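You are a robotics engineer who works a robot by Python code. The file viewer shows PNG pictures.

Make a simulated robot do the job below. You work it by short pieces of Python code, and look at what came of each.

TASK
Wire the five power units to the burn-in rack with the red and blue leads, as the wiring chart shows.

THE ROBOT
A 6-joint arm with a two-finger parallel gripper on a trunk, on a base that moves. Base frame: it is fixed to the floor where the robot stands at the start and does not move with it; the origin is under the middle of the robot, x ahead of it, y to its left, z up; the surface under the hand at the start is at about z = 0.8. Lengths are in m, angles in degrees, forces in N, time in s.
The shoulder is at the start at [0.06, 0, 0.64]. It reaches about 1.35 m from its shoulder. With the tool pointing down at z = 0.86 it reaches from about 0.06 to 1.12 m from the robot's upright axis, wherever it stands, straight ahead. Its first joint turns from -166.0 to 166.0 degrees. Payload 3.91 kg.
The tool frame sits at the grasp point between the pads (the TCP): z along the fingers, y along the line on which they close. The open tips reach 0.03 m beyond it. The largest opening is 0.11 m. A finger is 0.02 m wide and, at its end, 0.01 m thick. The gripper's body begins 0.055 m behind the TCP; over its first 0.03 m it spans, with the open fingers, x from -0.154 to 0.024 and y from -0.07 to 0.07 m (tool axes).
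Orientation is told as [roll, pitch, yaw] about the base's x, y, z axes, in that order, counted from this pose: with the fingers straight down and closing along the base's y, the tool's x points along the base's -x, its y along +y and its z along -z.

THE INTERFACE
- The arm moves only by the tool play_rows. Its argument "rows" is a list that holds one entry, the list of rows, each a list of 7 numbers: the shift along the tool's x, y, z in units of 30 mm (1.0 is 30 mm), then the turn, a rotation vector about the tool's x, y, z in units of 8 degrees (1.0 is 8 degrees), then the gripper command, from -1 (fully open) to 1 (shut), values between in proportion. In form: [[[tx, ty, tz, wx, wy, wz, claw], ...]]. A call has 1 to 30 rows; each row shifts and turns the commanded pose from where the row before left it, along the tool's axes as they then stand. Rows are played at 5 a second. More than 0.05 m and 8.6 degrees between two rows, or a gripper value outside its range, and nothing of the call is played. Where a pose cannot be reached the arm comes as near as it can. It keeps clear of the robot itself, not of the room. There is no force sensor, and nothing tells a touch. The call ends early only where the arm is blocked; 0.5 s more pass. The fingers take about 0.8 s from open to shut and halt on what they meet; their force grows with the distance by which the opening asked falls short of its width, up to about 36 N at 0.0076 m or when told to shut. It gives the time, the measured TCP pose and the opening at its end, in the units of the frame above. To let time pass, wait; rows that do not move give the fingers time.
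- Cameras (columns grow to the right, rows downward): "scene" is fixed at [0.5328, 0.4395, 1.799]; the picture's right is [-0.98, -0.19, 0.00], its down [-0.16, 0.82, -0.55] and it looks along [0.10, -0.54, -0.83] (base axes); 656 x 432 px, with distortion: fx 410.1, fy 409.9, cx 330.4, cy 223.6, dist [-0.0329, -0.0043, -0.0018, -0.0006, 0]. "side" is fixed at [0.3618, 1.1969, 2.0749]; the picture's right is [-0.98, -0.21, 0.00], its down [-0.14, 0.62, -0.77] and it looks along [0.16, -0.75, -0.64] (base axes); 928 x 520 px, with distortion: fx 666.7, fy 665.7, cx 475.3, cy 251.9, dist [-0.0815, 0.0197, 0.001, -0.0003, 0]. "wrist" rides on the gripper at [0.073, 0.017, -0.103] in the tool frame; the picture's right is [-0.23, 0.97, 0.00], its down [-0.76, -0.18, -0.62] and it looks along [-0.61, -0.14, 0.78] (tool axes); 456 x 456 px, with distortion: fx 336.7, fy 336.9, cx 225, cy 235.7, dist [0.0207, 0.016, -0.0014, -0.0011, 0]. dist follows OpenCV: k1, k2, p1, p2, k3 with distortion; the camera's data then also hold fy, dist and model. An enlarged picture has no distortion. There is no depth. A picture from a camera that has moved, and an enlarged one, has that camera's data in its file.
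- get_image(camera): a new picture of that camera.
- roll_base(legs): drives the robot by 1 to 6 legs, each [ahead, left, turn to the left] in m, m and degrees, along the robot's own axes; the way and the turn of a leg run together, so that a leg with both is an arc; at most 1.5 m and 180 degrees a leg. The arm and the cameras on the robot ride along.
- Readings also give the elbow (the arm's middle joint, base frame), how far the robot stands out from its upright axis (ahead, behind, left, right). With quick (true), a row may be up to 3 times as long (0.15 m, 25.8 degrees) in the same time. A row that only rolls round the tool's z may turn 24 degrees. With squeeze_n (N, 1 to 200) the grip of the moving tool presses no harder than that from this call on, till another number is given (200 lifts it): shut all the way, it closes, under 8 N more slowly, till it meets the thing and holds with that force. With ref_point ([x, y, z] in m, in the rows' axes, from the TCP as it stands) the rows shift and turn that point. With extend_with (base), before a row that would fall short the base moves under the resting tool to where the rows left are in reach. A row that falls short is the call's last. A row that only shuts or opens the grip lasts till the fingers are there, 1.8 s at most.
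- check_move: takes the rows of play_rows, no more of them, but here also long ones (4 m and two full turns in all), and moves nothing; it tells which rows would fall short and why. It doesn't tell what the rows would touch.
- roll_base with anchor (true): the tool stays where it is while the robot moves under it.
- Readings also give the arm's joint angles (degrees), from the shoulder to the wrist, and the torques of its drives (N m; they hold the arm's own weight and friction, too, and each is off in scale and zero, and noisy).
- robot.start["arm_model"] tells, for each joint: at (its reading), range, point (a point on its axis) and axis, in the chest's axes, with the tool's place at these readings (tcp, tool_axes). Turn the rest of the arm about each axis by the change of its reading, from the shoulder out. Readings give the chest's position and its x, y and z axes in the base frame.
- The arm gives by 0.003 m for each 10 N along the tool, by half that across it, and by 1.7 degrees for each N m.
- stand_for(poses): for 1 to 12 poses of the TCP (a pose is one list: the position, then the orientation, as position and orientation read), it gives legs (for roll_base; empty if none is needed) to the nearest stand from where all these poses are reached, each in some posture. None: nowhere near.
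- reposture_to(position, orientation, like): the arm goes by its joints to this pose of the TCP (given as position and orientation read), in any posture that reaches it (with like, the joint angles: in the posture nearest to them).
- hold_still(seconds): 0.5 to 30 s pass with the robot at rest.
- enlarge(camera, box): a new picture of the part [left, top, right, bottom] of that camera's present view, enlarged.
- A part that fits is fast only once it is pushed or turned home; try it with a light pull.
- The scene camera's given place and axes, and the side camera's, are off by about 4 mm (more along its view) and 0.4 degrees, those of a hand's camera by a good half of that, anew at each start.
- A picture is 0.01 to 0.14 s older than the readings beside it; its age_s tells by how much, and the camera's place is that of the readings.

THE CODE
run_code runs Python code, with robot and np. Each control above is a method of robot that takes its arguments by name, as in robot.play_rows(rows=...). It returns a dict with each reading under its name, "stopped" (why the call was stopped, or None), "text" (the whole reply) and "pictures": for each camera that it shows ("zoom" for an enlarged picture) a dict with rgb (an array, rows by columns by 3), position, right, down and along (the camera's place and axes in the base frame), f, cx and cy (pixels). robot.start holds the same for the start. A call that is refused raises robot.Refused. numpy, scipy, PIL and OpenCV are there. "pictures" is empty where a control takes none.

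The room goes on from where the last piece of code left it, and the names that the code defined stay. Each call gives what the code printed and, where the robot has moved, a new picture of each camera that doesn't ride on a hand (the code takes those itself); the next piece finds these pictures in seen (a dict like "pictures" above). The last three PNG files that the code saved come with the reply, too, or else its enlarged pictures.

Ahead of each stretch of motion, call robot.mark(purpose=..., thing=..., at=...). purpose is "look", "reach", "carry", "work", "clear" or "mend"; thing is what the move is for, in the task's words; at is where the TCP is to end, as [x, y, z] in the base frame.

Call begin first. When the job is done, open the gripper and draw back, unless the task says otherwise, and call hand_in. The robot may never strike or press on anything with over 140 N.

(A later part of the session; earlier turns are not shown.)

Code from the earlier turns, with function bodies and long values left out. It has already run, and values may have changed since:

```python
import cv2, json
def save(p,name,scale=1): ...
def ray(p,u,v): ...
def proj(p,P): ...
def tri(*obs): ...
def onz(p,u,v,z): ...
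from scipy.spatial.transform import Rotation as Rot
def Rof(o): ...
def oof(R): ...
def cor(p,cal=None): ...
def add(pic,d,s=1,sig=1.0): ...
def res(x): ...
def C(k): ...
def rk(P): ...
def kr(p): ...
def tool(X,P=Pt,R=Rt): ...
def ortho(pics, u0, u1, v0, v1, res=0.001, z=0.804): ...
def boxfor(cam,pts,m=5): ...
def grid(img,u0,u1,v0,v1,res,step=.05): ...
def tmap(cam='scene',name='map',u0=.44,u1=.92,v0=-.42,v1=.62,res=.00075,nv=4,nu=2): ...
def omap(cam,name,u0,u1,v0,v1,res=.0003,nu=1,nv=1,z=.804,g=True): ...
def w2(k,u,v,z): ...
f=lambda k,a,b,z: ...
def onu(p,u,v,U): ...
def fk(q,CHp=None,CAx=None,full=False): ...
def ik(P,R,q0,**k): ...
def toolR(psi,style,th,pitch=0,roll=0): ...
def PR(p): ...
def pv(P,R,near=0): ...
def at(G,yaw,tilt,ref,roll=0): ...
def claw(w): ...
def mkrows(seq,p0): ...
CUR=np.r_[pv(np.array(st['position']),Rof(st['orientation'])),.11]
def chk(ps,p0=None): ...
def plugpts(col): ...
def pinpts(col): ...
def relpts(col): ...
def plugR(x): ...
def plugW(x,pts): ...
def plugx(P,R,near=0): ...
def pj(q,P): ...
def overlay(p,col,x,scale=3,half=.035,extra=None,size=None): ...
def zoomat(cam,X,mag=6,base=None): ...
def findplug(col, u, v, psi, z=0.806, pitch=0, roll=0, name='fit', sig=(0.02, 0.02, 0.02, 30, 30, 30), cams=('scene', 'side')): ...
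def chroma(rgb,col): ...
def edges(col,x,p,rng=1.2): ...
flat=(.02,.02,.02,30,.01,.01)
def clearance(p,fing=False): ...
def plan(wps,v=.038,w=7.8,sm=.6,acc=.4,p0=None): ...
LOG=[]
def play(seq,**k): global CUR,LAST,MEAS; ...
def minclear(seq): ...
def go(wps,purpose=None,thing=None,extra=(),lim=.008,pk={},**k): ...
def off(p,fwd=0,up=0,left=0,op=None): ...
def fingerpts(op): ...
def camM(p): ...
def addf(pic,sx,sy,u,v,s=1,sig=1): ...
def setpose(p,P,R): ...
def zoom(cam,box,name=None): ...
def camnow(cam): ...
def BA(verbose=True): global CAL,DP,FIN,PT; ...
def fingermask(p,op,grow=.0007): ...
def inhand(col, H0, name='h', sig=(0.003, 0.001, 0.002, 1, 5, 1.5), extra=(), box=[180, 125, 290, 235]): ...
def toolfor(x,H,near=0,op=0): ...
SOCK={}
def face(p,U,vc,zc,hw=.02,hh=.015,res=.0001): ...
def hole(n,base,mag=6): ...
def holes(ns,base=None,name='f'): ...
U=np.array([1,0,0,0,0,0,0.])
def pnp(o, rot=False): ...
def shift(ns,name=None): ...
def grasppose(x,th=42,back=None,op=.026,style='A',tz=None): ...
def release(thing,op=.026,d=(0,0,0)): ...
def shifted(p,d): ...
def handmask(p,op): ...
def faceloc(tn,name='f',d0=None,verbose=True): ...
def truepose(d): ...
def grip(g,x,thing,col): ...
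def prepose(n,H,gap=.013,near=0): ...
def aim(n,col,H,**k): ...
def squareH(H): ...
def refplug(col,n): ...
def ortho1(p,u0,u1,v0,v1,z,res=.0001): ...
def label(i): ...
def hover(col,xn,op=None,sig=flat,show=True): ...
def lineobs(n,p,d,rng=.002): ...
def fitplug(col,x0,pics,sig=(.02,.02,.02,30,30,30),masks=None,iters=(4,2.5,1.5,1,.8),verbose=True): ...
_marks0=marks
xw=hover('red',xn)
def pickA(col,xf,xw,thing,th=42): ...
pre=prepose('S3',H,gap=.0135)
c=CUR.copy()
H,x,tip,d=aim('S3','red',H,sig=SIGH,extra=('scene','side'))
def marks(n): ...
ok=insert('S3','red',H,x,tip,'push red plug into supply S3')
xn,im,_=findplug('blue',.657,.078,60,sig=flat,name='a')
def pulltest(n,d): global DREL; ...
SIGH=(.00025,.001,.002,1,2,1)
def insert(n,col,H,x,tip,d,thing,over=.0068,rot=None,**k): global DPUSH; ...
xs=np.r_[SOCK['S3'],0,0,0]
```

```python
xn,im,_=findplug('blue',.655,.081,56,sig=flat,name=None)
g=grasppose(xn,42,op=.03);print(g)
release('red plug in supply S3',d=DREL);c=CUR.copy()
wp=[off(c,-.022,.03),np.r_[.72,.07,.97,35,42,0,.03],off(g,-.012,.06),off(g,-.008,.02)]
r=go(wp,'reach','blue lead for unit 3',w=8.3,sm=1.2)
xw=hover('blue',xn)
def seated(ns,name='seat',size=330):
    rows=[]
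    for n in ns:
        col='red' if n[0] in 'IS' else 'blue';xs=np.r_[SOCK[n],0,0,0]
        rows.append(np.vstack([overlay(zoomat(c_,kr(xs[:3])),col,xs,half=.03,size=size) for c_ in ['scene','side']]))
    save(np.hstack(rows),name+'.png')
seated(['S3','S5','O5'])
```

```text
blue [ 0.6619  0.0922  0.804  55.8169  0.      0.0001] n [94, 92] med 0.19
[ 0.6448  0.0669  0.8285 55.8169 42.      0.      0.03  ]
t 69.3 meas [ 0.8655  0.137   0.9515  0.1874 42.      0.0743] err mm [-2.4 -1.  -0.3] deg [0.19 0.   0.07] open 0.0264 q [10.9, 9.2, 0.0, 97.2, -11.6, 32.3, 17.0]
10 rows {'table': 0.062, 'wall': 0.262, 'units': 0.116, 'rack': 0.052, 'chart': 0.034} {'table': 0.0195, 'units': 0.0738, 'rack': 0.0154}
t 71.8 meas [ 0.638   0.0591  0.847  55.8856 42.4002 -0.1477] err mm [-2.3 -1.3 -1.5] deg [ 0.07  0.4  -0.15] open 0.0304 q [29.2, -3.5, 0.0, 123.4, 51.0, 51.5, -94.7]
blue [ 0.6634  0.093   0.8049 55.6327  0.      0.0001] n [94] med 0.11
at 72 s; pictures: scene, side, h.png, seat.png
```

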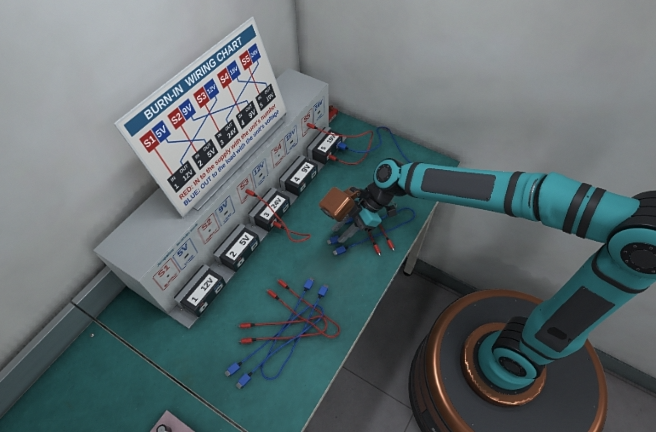

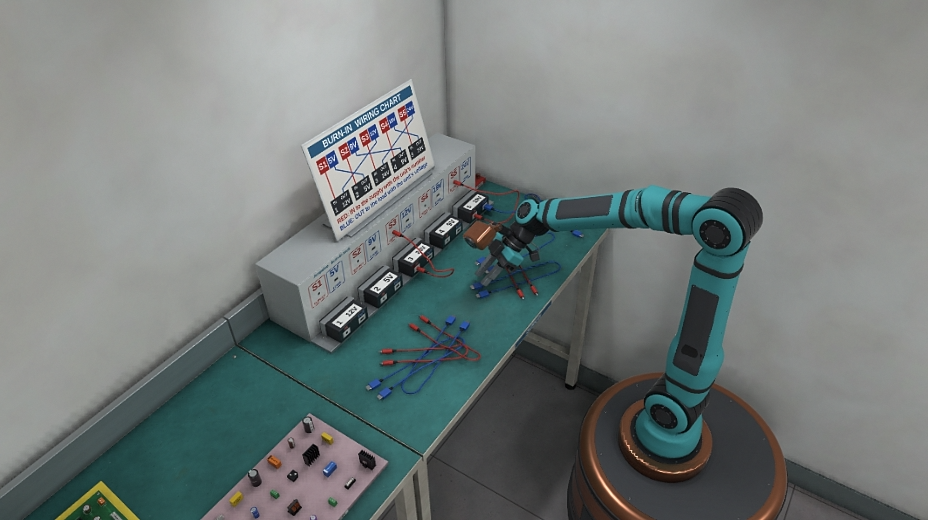

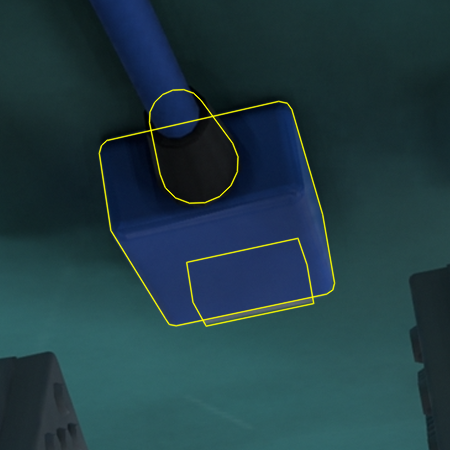

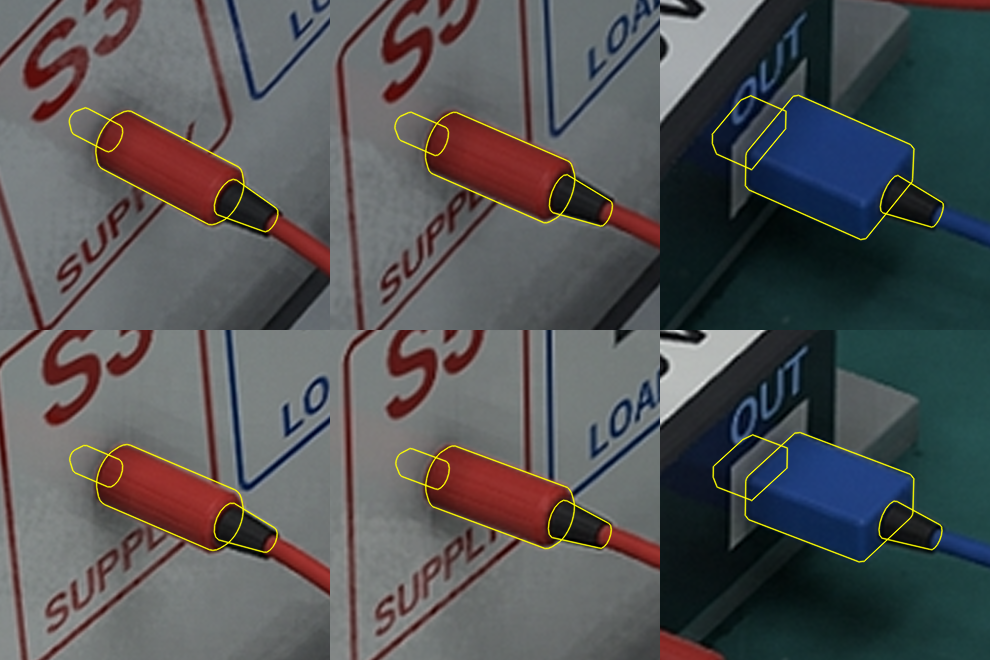

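```python
def pickA(col,xf,xw,thing,th=42,wt=None):
    d=np.array([np.cos(np.radians(xw[3])),np.sin(np.radians(xw[3]))]);a=(xf[:2]-xw[:2])@d*((.5 if col=='red' else .2) if wt is None else wt)
    x=np.r_[xw[:2]+a*d,xw[2]-a*.4,(xw[3]+xf[3])/2,0,0]
    g=grasppose(x,th,tz=x[2]-(.0057 if col=='red' else .0046),op=CUR[6]);H=grip(g,x,thing,col)
    assert (.009<LAST['opening']<.012) if col=='red' else (.015<LAST['opening']<.019)
    return squareH(H)
H=pickA('blue',xn,xw,'blue lead for unit 3')
pre=prepose('L5',H,gap=.0135);c=CUR.copy()
r=go([off(c,0,.035),np.r_[.675,.01,.93,40,42,0,0],np.r_[.71,-.10,.98,18,42,0,0],np.r_[.78,-.21,.975,2,42,0,0],pre+[-.025,0,.002,0,0,0,0],pre],'carry','blue lead to the 24V load',v=.03,w=8.3,sm=1.2)
H,x,tip,d=aim('L5','blue',H,sig=SIGH)
m=tmap()
```

```text
({'table': 0.042, 'wall': 0.263, 'units': 0.105, 'rack': 0.164, 'chart': 0.181}, {'table': 0.0004, 'units': 0.1418, 'rack': 0.2168})
t 73.4 meas [ 0.6443  0.0676  0.8289 55.9205 42.2     0.    ] err mm [-1.8  0.1 -0.5] deg [0.2 0.2 0. ] open 0.0168 q [28.2, -2.1, 0.0, 124.2, 52.2, 49.6, -96.0]
17 rows {'table': 0.054, 'wall': 0.103, 'units': 0.109, 'rack': 0.052, 'chart': 0.04} {'table': 0.0116, 'units': 0.0671, 'rack': 0.0157}
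t 77.3 meas [ 0.8549 -0.2235  0.9531  0.0874 42.      0.0743] err mm [-0.9  1.9  0. ] deg [0.09 0.   0.07] open 0.0169 q [41.1, 11.4, 0.0, 94.2, 23.4, 36.4, -34.7]
hand shift mm [-0.28  0.75 -1.21] deg [ 0.33 -0.76  0.7 ] {'S5': 60, 'L5': 27} med 0.49
blue [ 0.8863 -0.2252  0.9287  0.7013  0.9981  0.0539] n [63] med 0.16
in tool [-0.0064  0.0002  0.0385] axis [-0.7546  0.0122  0.656 ] tilt 41.0
plug [ 0.886  -0.2241  0.9279  1.3935  1.7605  0.3658] tip-socket mm [-4.78  1.57 -0.49]
at 78 s; pictures: scene, side, f.png, h.png, map.png
```

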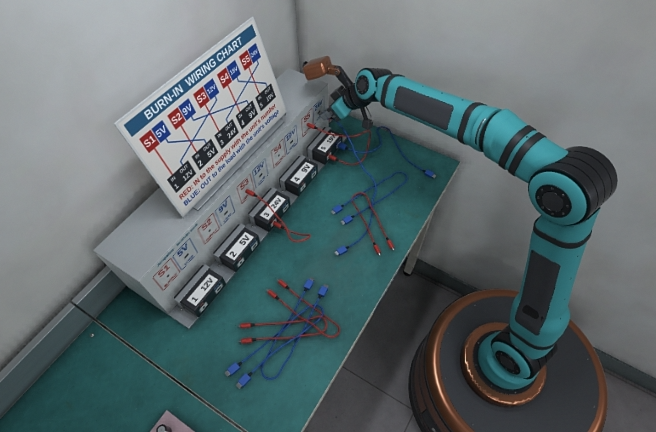

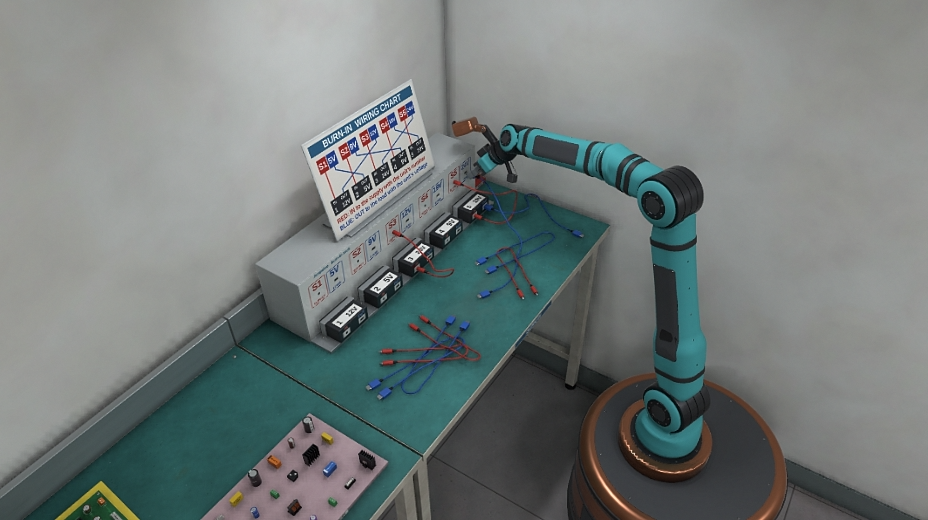

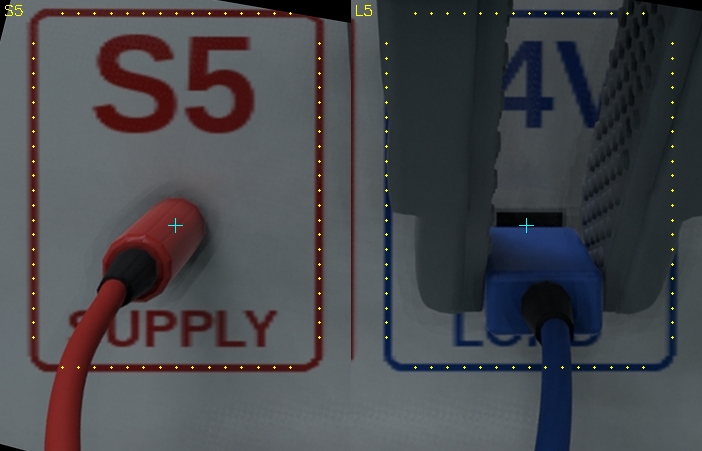

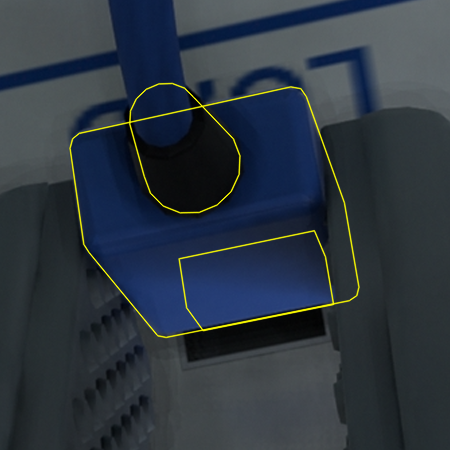

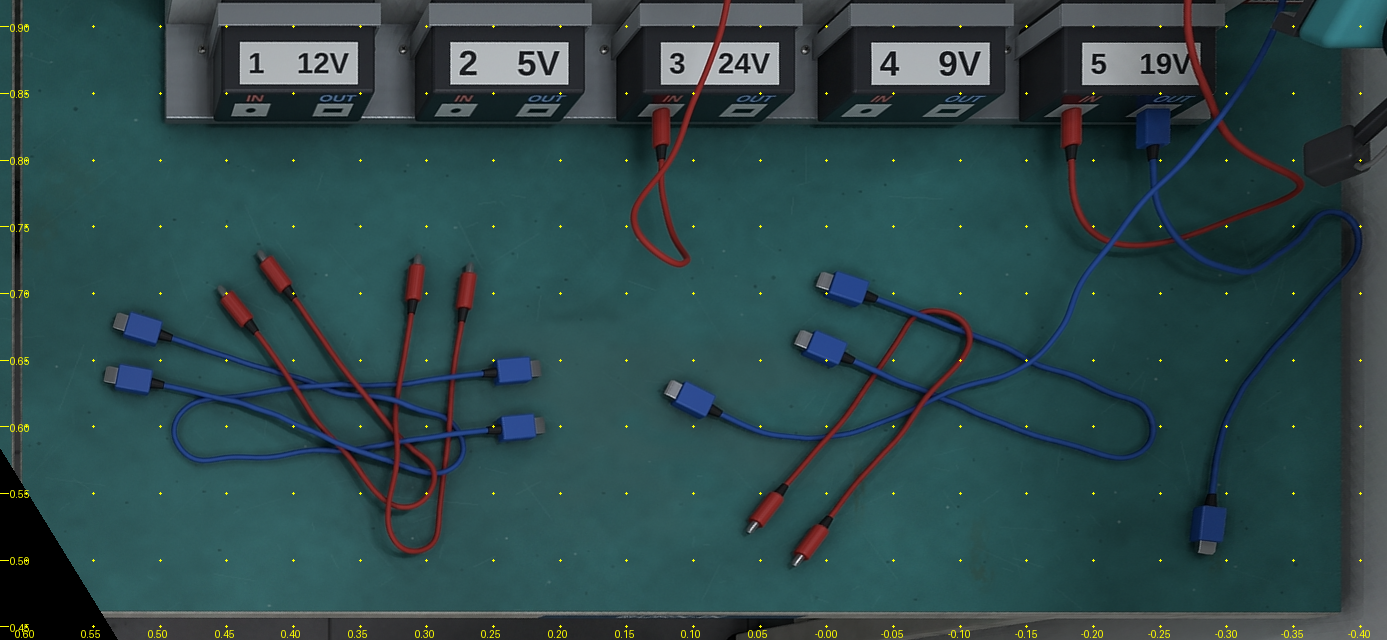

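```python
def slotfit(n,col,x,d,name='s'):
    s=SOCK[n];p=zoomat('wrist',kr(s+[0,0,.002]),6);q=shifted(p,d);m=handmask(p,LAST['opening']-.0012+.002)
    hull=cv2.convexHull(pj(q,plugW(x,plugpts(col))).astype(np.int32));cv2.fillConvexPoly(m,hull,1);cv2.polylines(m,[hull],True,1,7)
    q['cam']='none';im,vs,zs=face(q,s[0]-.0006,s[1],s[2],hw=.012,hh=.008,res=.00005);q2=dict(q,rgb=m*255);mm=face(q2,s[0]-.0006,s[1],s[2],hw=.012,hh=.008,res=.00005)[0]>100
    g=cv2.GaussianBlur(im.astype(np.float32).mean(2),(0,0),1.5);gx=cv2.Sobel(g,-1,1,0);gy=cv2.Sobel(g,-1,0,1);h,w=g.shape
    if col=='red': a=np.linspace(0,2*np.pi,90,endpoint=False);N=np.c_[np.cos(a),np.sin(a)];X=N*68
    else:
        X=np.array([[t,-58] for t in np.linspace(-125,125,30)]+[[k*134,t] for k in(-1,1) for t in np.linspace(-52,52,27)]);N=np.array([[0,-1]]*30+[[k,0] for k in(-1,1) for t in range(27)])
    sc=np.zeros((81,81))
    for i,dy in enumerate(range(-40,41)):
        for j,dx in enumerate(range(-40,41)):
            a,b=(X[:,1]+h//2+dy).round().astype(int),(X[:,0]+w//2+dx).round().astype(int);sc[i,j]=(np.clip(gx[a,b]*N[:,0]+gy[a,b]*N[:,1],-10,25)*~mm[a,b]).sum()
    sc=cv2.GaussianBlur(sc,(0,0),1.5);i,j=np.unravel_index(sc.argmax(),sc.shape);o=np.array([0,-(j-40)*5e-5,-(i-40)*5e-5])
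    im=np.clip(im*1.8,0,255).astype(np.uint8)
    for a in X+[w//2+j-40,h//2+i-40]: cv2.circle(im,(int(round(a[0])),int(round(a[1]))),1,(255,255,0),-1)
    print('socket off model mm',(o*1e3).round(2),'score',round(sc.max()));
    if name: save(im,name+'.png')
    return o
o=slotfit('L5','blue',x,d)
print('tip-socket',(tip-o-SOCK['L5'])*1e3)
```

```text
socket off model mm [ 0.  -0.4  0. ] score 974
tip-socket [-4.777   1.968  -0.4913]
at 78 s; pictures: s.png
```

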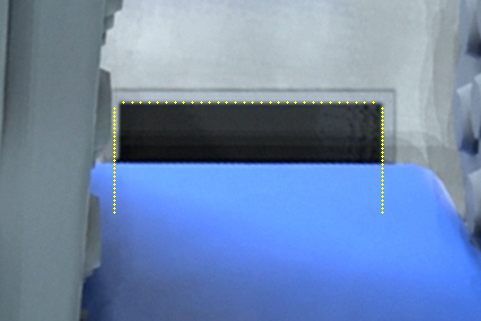

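```python
ok=insert('L5','blue',H,x,tip-o,d,'push blue plug into the 24V load',rot=(0,.7,-.5));print(ok)
xn,im,_=findplug('blue',.703,-.018,72,sig=flat,name='a')
```

```text
t 78.9 meas [ 0.8659 -0.2258  0.9545 -0.4139 41.      0.0755] err mm [-3.7  1.2  0.4] deg [ 0.09 -0.3   0.08] open 0.0169 q [40.7, 12.6, 0.0, 92.3, 21.3, 37.5, -32.3]
lag 3.7 torque -2.93 before -1.0
t 79.8 meas [ 0.8698 -0.227   0.9554 -0.314  40.9     0.0756] err mm [-6.7 -0.   1.3] deg [ 0.19 -0.4   0.08] open 0.0169 q [40.6, 13.1, 0.0, 91.7, 21.0, 37.9, -31.9]
torque -4.12
hand shift mm [-6.4   0.83 -0.41] deg [ 0.25 -0.07  0.85] {'S5': 51, 'L5': 28} med 0.24
blue [ 0.9067 -0.2271  0.9291  0.1161 -0.08    0.0239] n [64] med 0.13
in tool [-0.0063  0.0002  0.0387] axis [-0.7503  0.0108  0.661 ] tilt 41.4
plug [ 0.9003 -0.2258  0.9288  0.9713 -0.011   0.2702] tip-socket mm [ 9.51 -0.26  0.07]
gap at push -0.5
t 80.6 meas [ 0.8699 -0.2262  0.9527 -0.2795 41.7     0.    ] err mm [ 1.3  0.4 -1.2] deg [0.22 0.4  0.  ] open 0.0169 q [40.7, 12.6, 0.0, 92.4, 22.0, 36.7, -32.9]
torque 0.29
hand shift mm [ 1.41  0.52 -0.79] deg [ 0.07 -0.99  0.71] {'S5': 57, 'L5': 31} med 0.42
hand moved 0.0, held back by 1.4
True
blue [ 0.7072 -0.0021  0.8043 71.8555 -0.0002 -0.0001] n [93, 90] med 0.18
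at 81 s; pictures: scene, side, f.png, a.png
```

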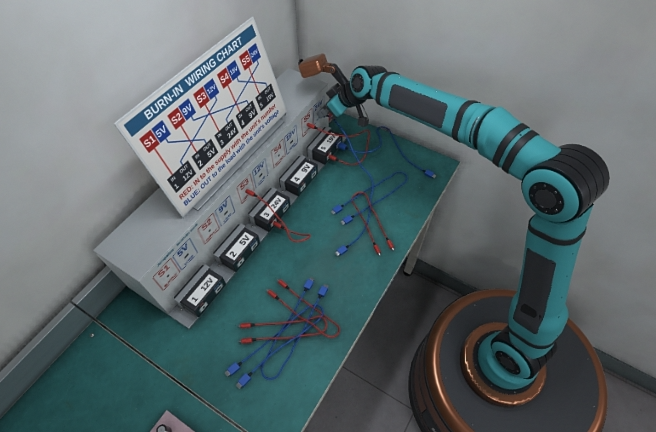

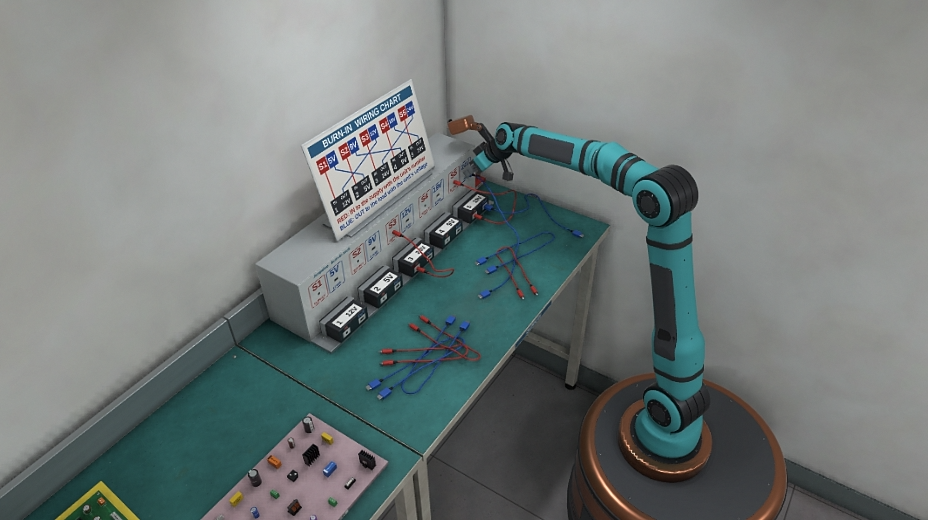

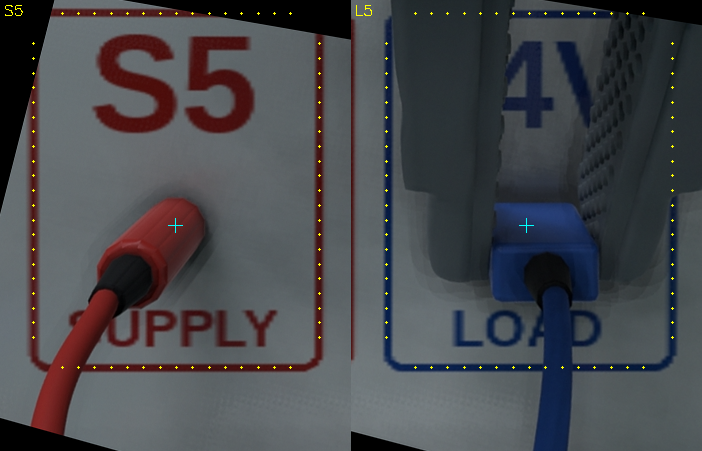

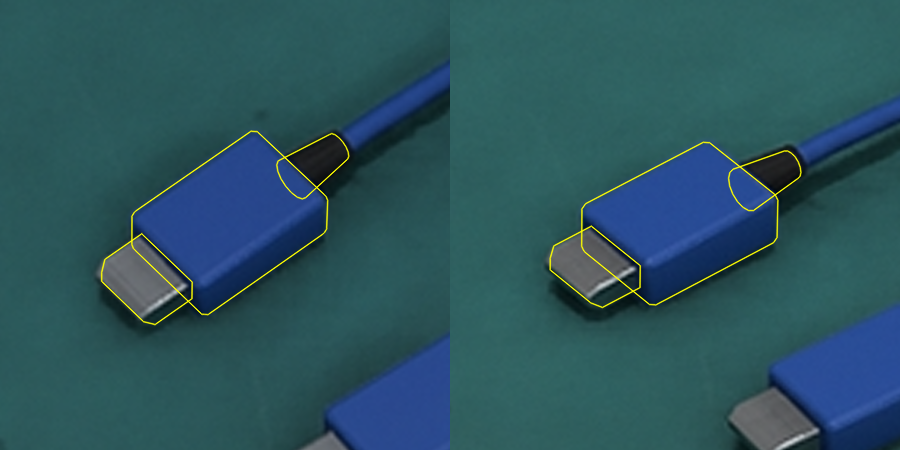

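```python
g=grasppose(xn,39,op=.03);print(g)
release('blue plug in the 24V load',op=.03,d=DREL);c=CUR.copy()
wp=[off(c,-.022,.035),np.r_[.73,-.07,.97,50,40,0,.03],off(g,-.012,.06),off(g,-.008,.02)]
r=go(wp,'reach','blue lead for unit 4',w=8.3,sm=1.2)
xw=hover('blue',xn)
w=camnow('wrist');save(w,'w.png',1.5)
```

```text
[ 0.698  -0.0303  0.8291 71.8555 39.      0.      0.03  ]
t 81.3 meas [ 0.8693 -0.226   0.9531 -0.2771 41.2004 -0.2257] err mm [-0.5  0.3 -0.4] deg [ 0.22 -0.1  -0.22] open 0.0298 q [40.7, 12.7, 0.0, 92.3, 21.3, 37.0, -32.5]
12 rows {'table': 0.069, 'wall': 0.105, 'units': 0.074, 'rack': 0.047, 'chart': 0.035} {'table': 0.0195, 'units': 0.0701, 'rack': 0.0114}
t 84.1 meas [ 0.6941 -0.0373  0.8475 72.0576 39.     -0.0777] err mm [-1.3  0.5 -1.6] deg [ 0.2   0.   -0.08] open 0.0298 q [37.6, 6.7, 0.0, 110.9, 42.8, 68.1, -107.8]
blue [ 0.7094  0.003   0.8033 70.9672 -0.001   0.0001] n [96] med 0.44
at 84 s; pictures: scene, side, h.png, w.png
```

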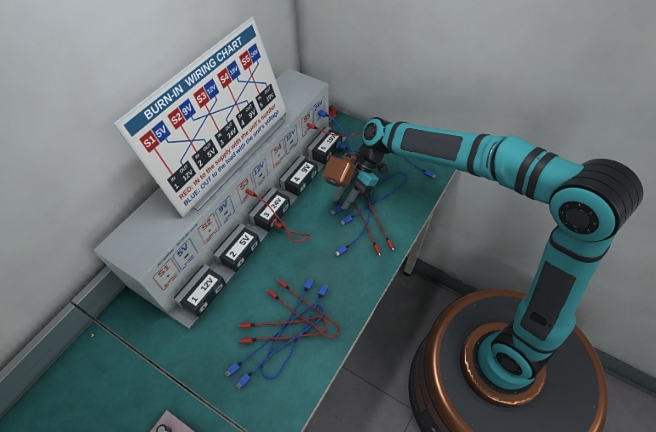

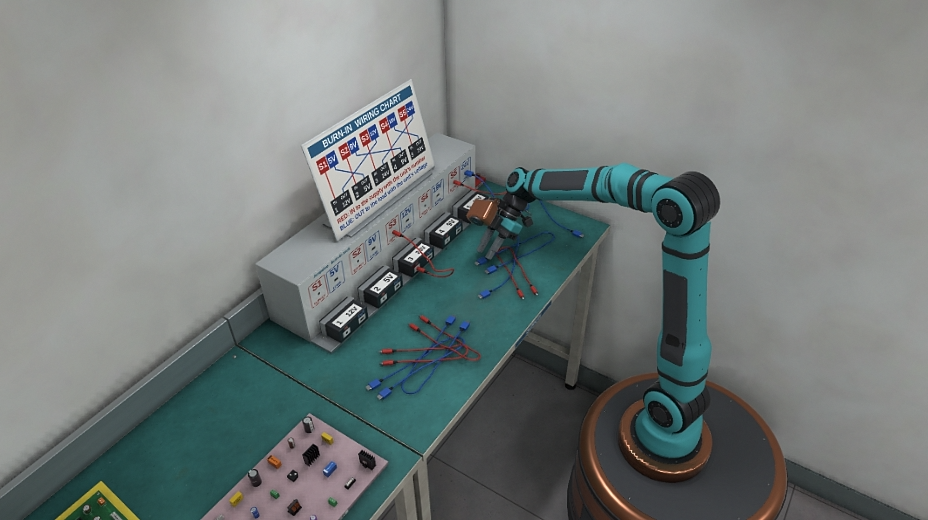

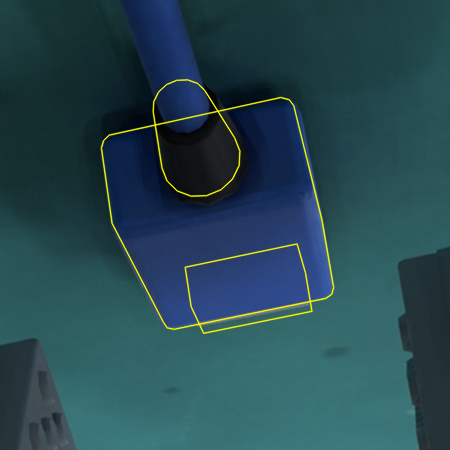

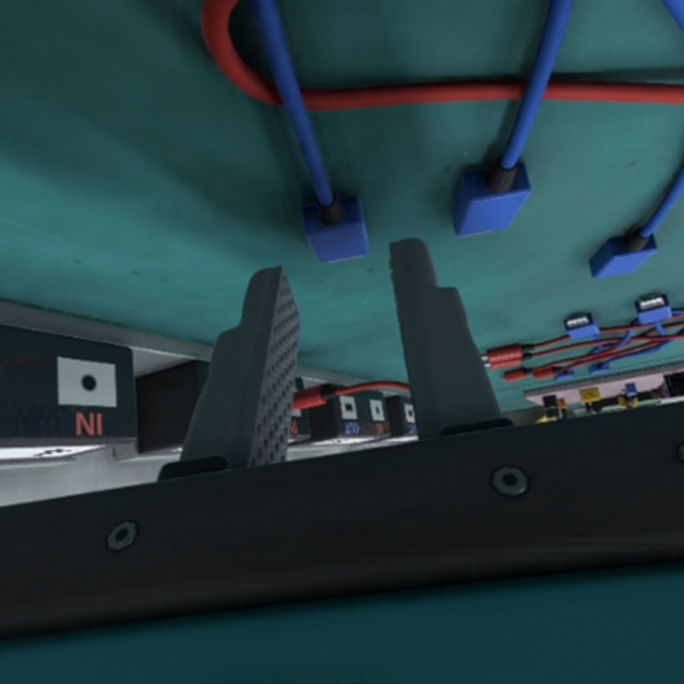

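```python
SIGP=(.0008,.003,.003,3,6,3)
xw=hover('blue',xn+[.0003,.001,0,0,0,0],sig=SIGP)
xf,im,_=findplug('blue',.703,-.015,72,name='a')
```

```text
blue [ 0.7079 -0.0006  0.8047 69.9563 -2.5214 -0.1831] n [94] med 0.14
blue [ 0.7071 -0.0014  0.8047 71.5736 -0.5049 -0.9342] n [88, 90] med 0.31
at 84 s; pictures: h.png, a.png
```

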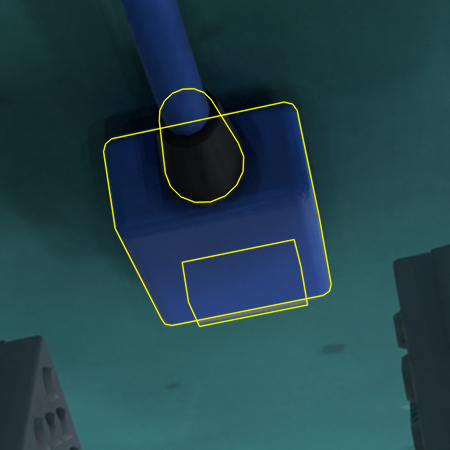

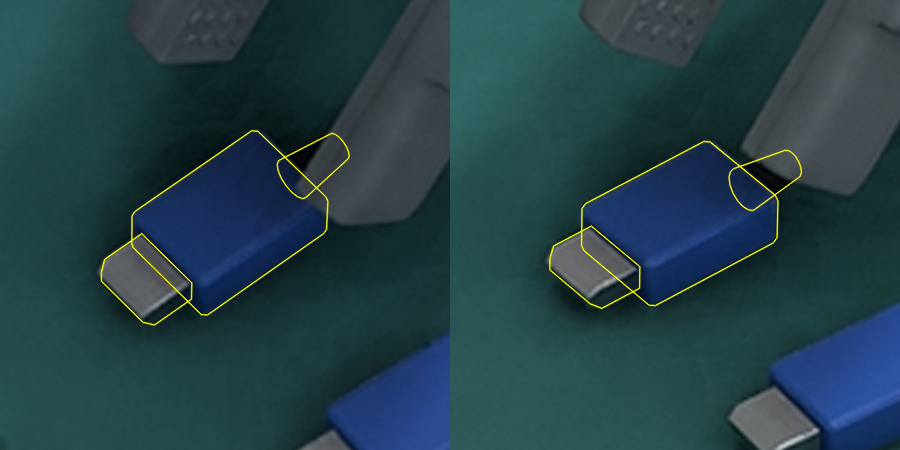

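```python
def pickA(col,xf,xw,thing,th=42,wt=.3,tz=None):
    d=np.array([np.cos(np.radians(xw[3])),np.sin(np.radians(xw[3]))]);a=(xf[:2]-xw[:2])@d*wt
    x=np.r_[xw[:2]+a*d,xw[2]-a*.4,(xw[3]+xf[3])/2,xw[4],0]
    if tz is None: tz=min(x[2],x[2]-.026*np.sin(np.radians(x[4])))-(.0057 if col=='red' else .0046)
    g=grasppose(x,th,tz=tz,op=CUR[6]);H=grip(g,x,thing,col)
    assert (.009<LAST['opening']<.012) if col=='red' else (.015<LAST['opening']<.019)
    return squareH(H)
def aim2(n,col,H,**k):
    H,x,tip,d=aim(n,col,H,sig=SIGH,**k);o=slotfit(n,col,x,d);print('tip-hole',((tip-o-SOCK[n])*1e3).round(2));return H,x,tip,d,o
H=pickA('blue',xf,xw,'blue lead for unit 4',th=40)
pre=prepose('O4',H,gap=.0135);c=CUR.copy();print(pre)
r=go([off(c,.003,.022),pre+[-.03,.012,.003,18,0,0,0],pre],'carry','blue lead to unit 4 OUT',v=.025,w=8.3,sm=1.0)
H,x,tip,d,o=aim2('O4','blue',H)
```

```text
({'table': 0.047, 'wall': 0.159, 'units': 0.073, 'rack': 0.119, 'chart': 0.136}, {'table': 0.0002, 'units': 0.0924, 'rack': 0.1674})
t 85.7 meas [ 0.6963 -0.0311  0.8299 71.0493 40.1002  0.153 ] err mm [-1.7 -1.9  0.3] deg [0.28 0.1  0.15] open 0.017 q [37.1, 7.5, 0.0, 112.4, 44.7, 66.1, -108.7]
[ 0.7803 -0.0734  0.8521  0.     42.5214  0.      0.    ]
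11 rows {'table': 0.056, 'wall': 0.165, 'units': 0.063, 'rack': 0.049, 'chart': 0.078} {'table': 0.0092, 'units': 0.0161, 'rack': 0.0911}
t 88.4 meas [ 0.7791 -0.0732  0.8515 -0.1446 42.4002  0.1477] err mm [-1.2  0.2 -0.6] deg [-0.14 -0.12  0.15] open 0.017 q [29.9, 4.0, 0.0, 114.8, 19.0, 20.1, -24.6]
hand shift mm [-0.69  0.96 -1.33] deg [0.24 0.11 0.06] {'I4': 48, 'O4': 7, 'I5': 39} med 0.09
blue [ 0.8113 -0.0732  0.8288  0.3458  0.8122 -0.1252] n [61] med 0.14
in tool [-0.0071  0.0002  0.0381] axis [-0.7465  0.006   0.6653] tilt 41.7
plug [ 0.8106 -0.0722  0.8274  0.4031  0.7     0.112 ] tip-socket mm [-5.18  1.28 -1.06]
socket off model mm [0.   0.05 0.05] score 991
tip-hole [-5.18  1.23 -1.11]
at 88 s; pictures: scene, side, f.png, h.png, s.png
```

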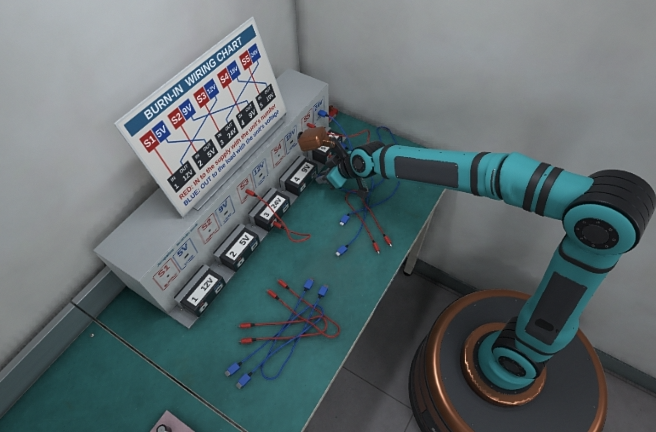

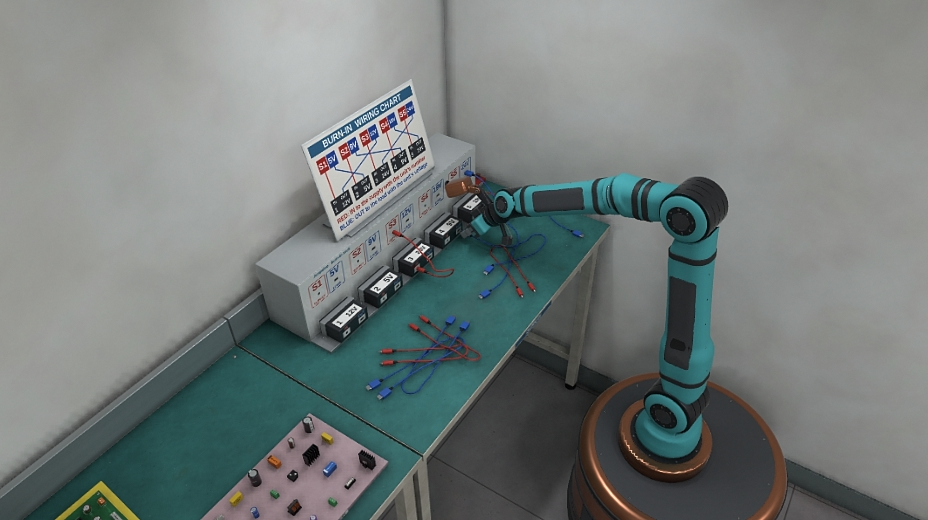

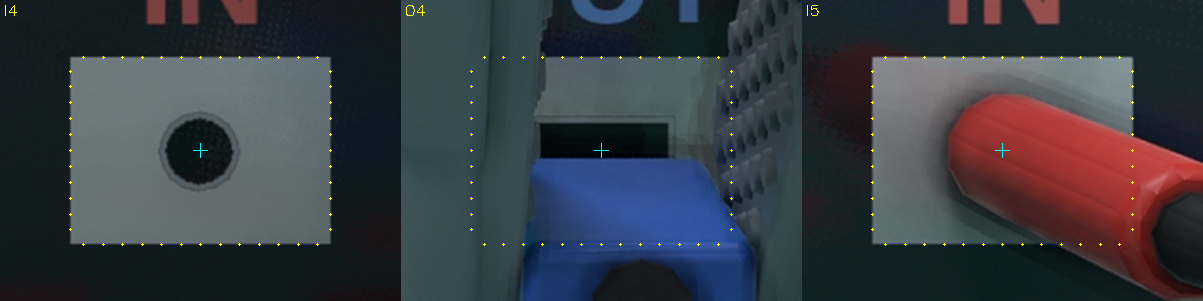

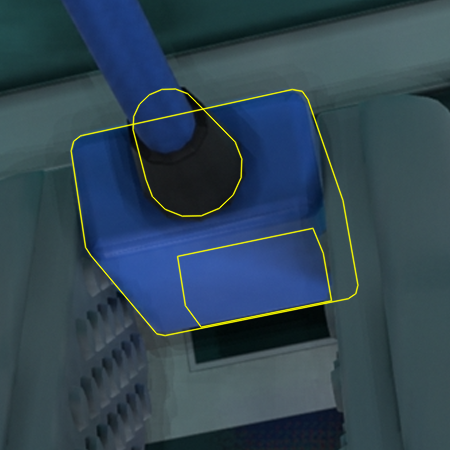

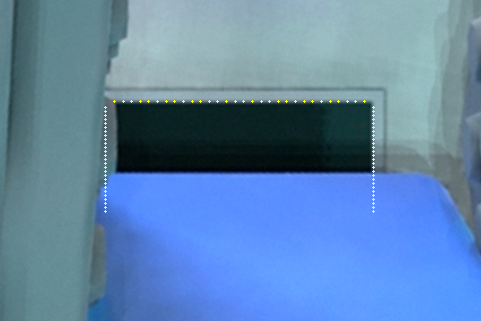

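```python
ok=insert('O4','blue',H,x,tip-o,d,'push blue plug into unit 4 OUT');print(ok)
xn,im,_=findplug('red',.70,.27,-5,name='a',sig=(.02,.02,.02,30,3,3))
m=tmap()
```

```text
t 89.8 meas [ 0.7896 -0.0748  0.8534  0.3546 42.1002  0.1484] err mm [-4.3 -0.2  0.2] deg [ 0.35 -0.42  0.15] open 0.017 q [29.9, 5.0, 0.0, 113.4, 18.7, 20.7, -24.5]
lag 4.3 torque -2.76 before -1.16
t 90.7 meas [ 0.7936 -0.0753  0.853   0.2543 42.0002  0.1486] err mm [-7.1 -0.7 -0.2] deg [ 0.25 -0.52  0.15] open 0.017 q [29.8, 5.4, 0.0, 112.8, 18.1, 21.0, -23.8]
torque -3.82
hand shift mm [-7.03  0.99 -0.61] deg [0.11 0.52 0.3 ] {'I4': 48, 'O4': 6, 'I5': 39} med 0.08
blue [ 0.8317 -0.0745  0.8298  0.2055  0.638  -0.7395] n [61] med 0.17
in tool [-0.0071  0.0001  0.0382] axis [-0.7445  0.0036  0.6676] tilt 41.9
plug [ 0.8247 -0.0733  0.8289  0.5092  0.1172 -0.6294] tip-socket mm [8.93 0.14 0.32]
gap at push 0.1
t 91.4 meas [ 0.7929 -0.0744  0.8527  0.2887 43.      0.0731] err mm [ 0.6 -0.3 -0.2] deg [0.29 0.48 0.07] open 0.017 q [29.9, 5.1, 0.0, 113.5, 19.5, 19.8, -25.3]
torque -0.07
hand shift mm [ 1.39  0.52 -0.7 ] deg [ 0.11 -0.11  0.28] {'I4': 48, 'O4': 6, 'I5': 39} med 0.08
hand moved -0.0, held back by 1.4
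True
red [ 0.7141  0.269   0.8047 -8.5726  0.701   0.    ] n [83, 80] med 0.2
at 91 s; pictures: scene, side, f.png, a.png, map.png
```

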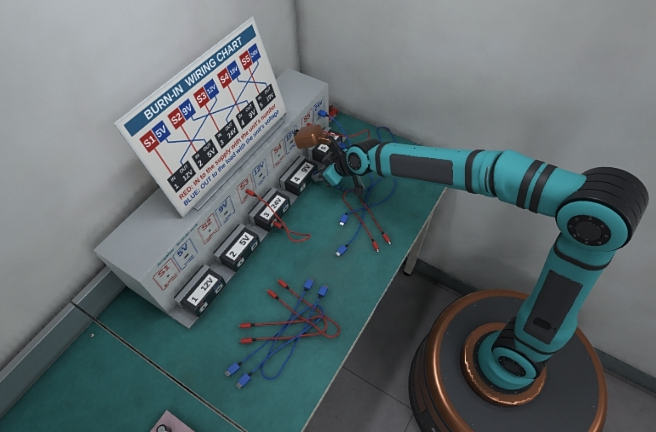

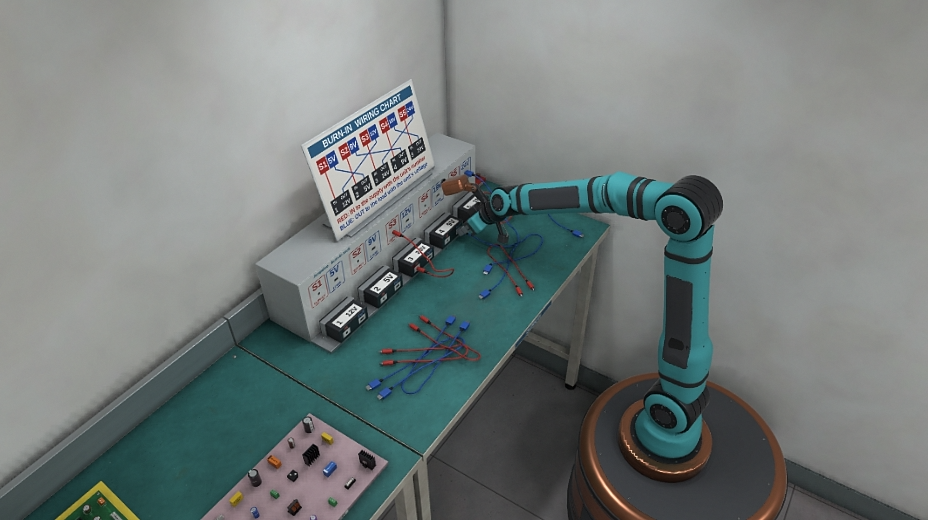

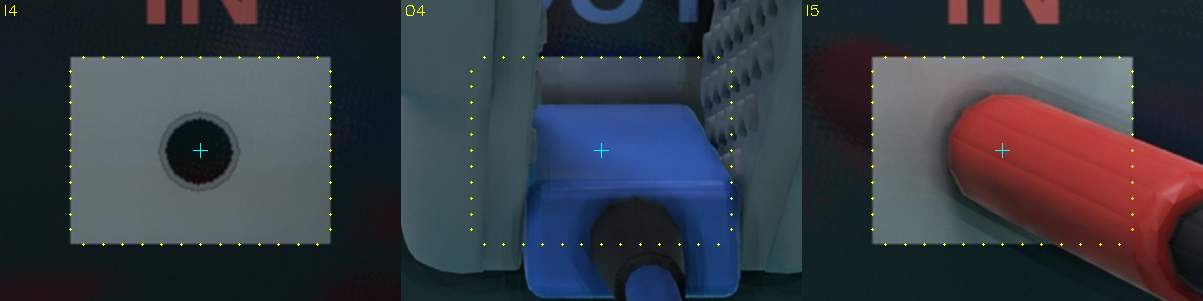

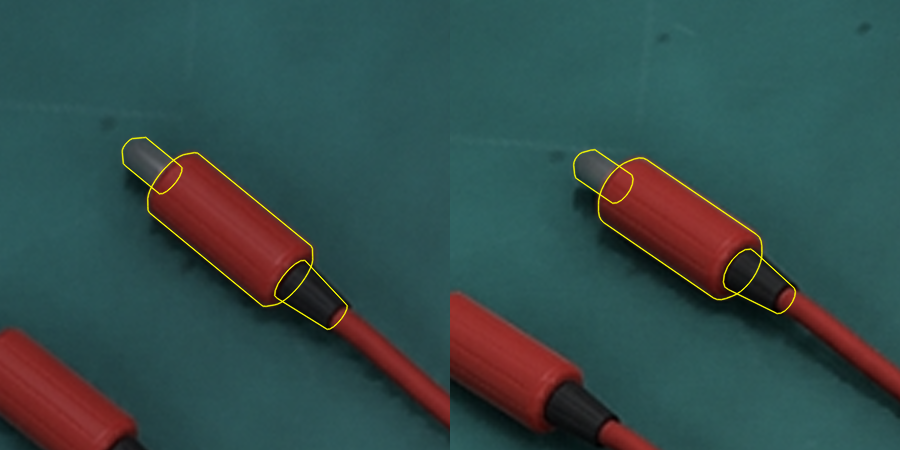

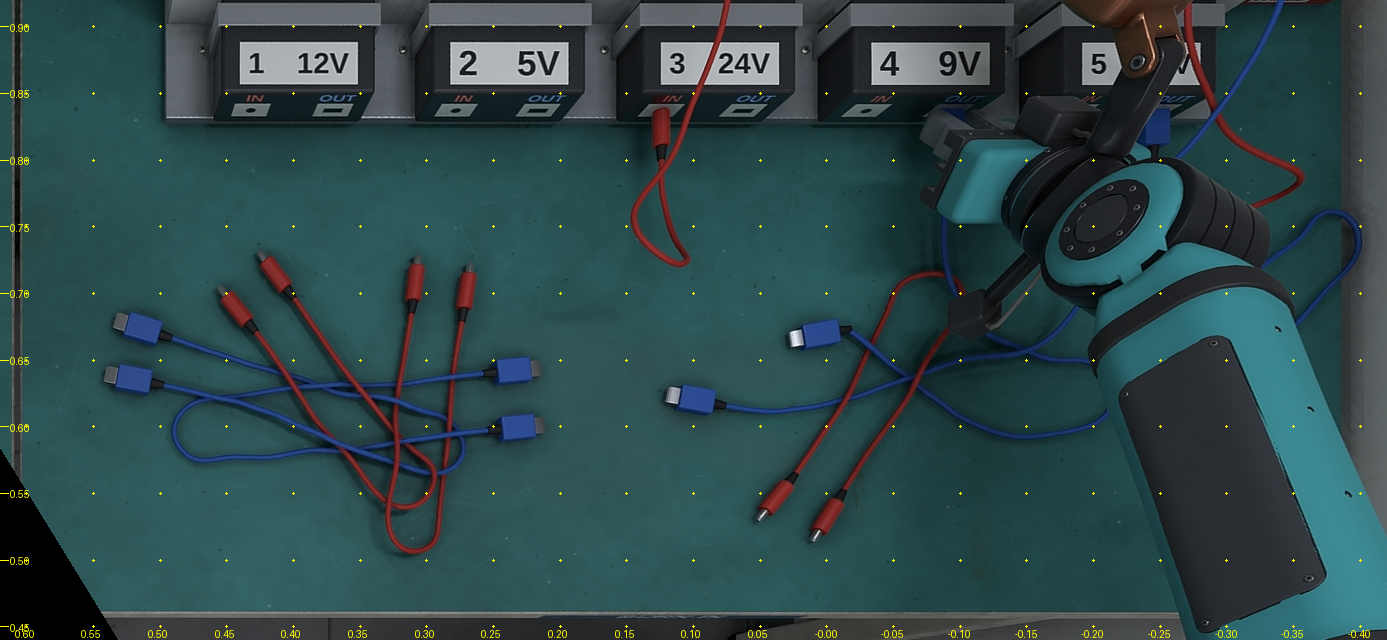

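```python
g=grasppose(xn,40,op=.026);print(g)
release('blue plug in unit 4 OUT',op=.03,d=DREL);c=CUR.copy()
wp=[off(c,-.02,.035),np.r_[.69,-.01,.93,0,41,0,.028],np.r_[.66,.17,.93,-4,40,0,.026],off(g,-.012,.06),off(g,-.008,.02)]
r=go(wp,'reach','red lead for unit 2',w=8.3,sm=1.2)
xw=hover('red',xn,sig=SIGP)
seated(['O4','L5'])
```

```text
[ 0.6845  0.2734  0.8289 -8.5726 40.      0.      0.026 ]
t 92.0 meas [ 0.7916 -0.0738  0.8532  0.2182 42.4004 -0.2215] err mm [-1.8  0.   0.7] deg [ 0.22 -0.12 -0.22] open 0.0299 q [29.7, 5.1, 0.0, 113.4, 18.1, 20.1, -24.1]
14 rows {'table': 0.066, 'wall': 0.258, 'units': 0.063, 'rack': 0.045, 'chart': 0.077} {'table': 0.0195, 'units': 0.0123, 'rack': 0.0873}
t 95.9 meas [ 0.6748  0.2737  0.8486 -8.1156 39.7     0.0769] err mm [-1.8 -0.9 -0.3] deg [ 0.46 -0.3   0.08] open 0.0267 q [-8.5, 0.7, 0.0, 118.1, -42.3, 35.1, 67.1]
red [ 0.7144  0.2693  0.8063 -9.36   -0.9628  0.    ] n [71] med 0.16
at 96 s; pictures: scene, side, h.png, seat.png
```

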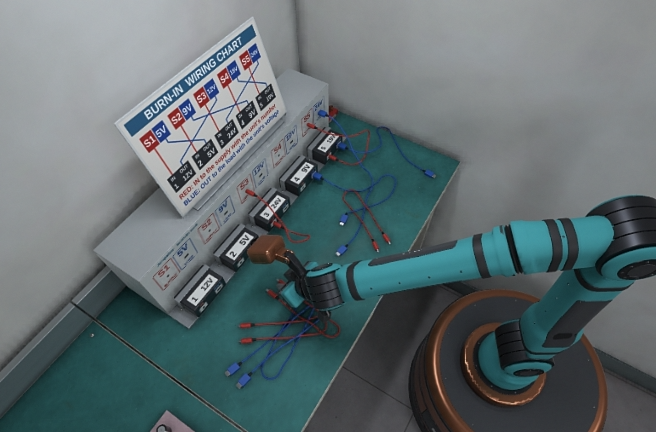

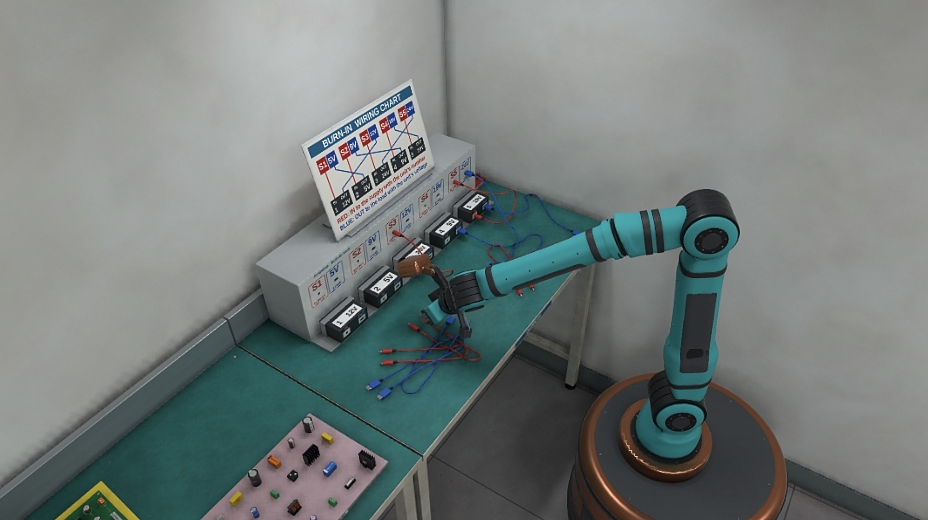

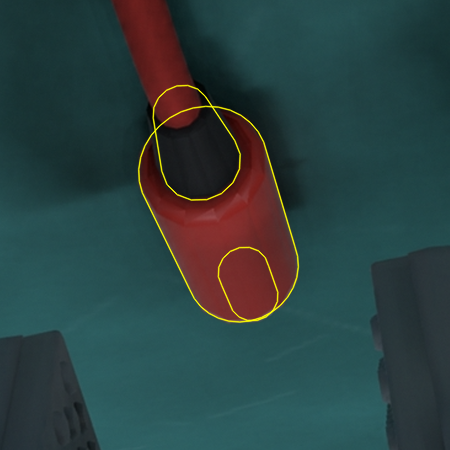

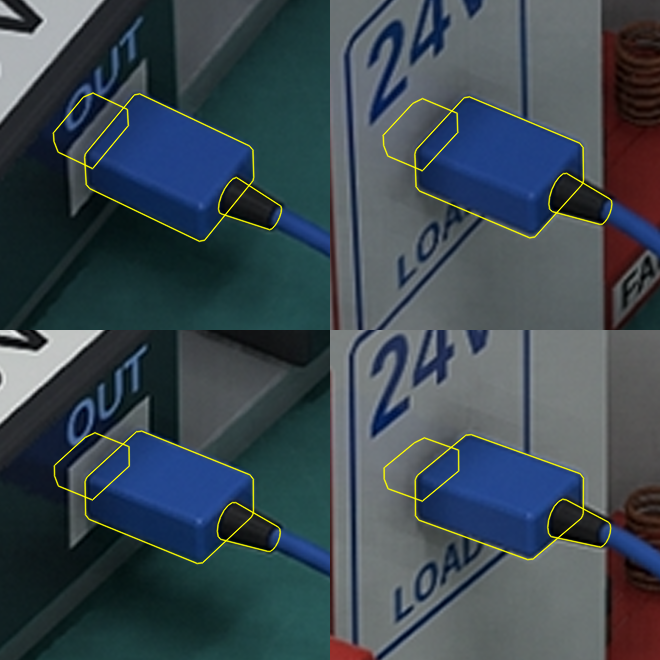

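```python
def hover2(col,xn,sig=SIGP):
    x0=np.array(xn,float);x0[:3]-=.6*(MEAS[:3]-CUR[:3]);return hover(col,x0,sig=sig)
xw=hover2('red',np.r_[xn[:4],0,0])
H=pickA('red',xw,xw,'red lead for unit 2',th=40)
pre=prepose('I2',H,gap=.0135);c=CUR.copy();print(pre)
r=go([off(c,.008,.02),pre+[-.025,0,0,0,0,0,0],pre],'carry','red lead to unit 2 IN',v=.022,w=8.3,sm=1.0)
H,x,tip,d,o=aim2('I2','red',H)
```

```text
red [ 0.7152  0.2692  0.806  -9.3101 -0.5344  0.    ] n [71] med 0.16
({'table': 0.047, 'wall': 0.592, 'units': 0.104, 'rack': 0.128, 'chart': 0.146}, {'table': 0.0003, 'units': 0.1081, 'rack': 0.1831})
t 97.5 meas [ 0.6818  0.2725  0.8297 -9.1219 40.1007  0.306 ] err mm [-3.8 -1.5  0. ] deg [0.19 0.1  0.31] open 0.0104 q [-8.2, 2.3, 0.0, 118.6, -45.1, 33.8, 70.8]
[ 0.7811  0.2866  0.852   0.     40.5344  0.      0.    ]
7 rows {'table': 0.053, 'wall': 0.593, 'units': 0.06, 'rack': 0.043, 'chart': 0.071} {'table': 0.0059, 'units': 0.0158, 'rack': 0.0908}
t 99.3 meas [ 0.7785  0.286   0.8522 -0.0795 40.4     0.    ] err mm [-2.7 -0.6  0.2] deg [-0.08 -0.13  0.  ] open 0.0104 q [-3.6, 8.6, 0.0, 108.5, -33.3, 29.0, 48.9]
hand shift mm [-2.97  0.03 -0.73] deg [0.05 0.06 0.01] {'O1': 48, 'I2': 3, 'O2': 47} med 0.11
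red [0.8113 0.2872 0.8285 0.6601 0.3635 0.    ] n [37] med 0.35
in tool [-0.0077  0.0006  0.0375] axis [-0.7641  0.0115  0.645 ] tilt 40.2
plug [0.8084 0.2873 0.8278 0.6702 0.3011 0.0534] tip-socket mm [-7.44  0.76 -0.78]
socket off model mm [ 0.   -0.65  0.45] score 420
tip-hole [-7.44  1.41 -1.23]
at 100 s; pictures: scene, side, f.png, h.png, s.png
```

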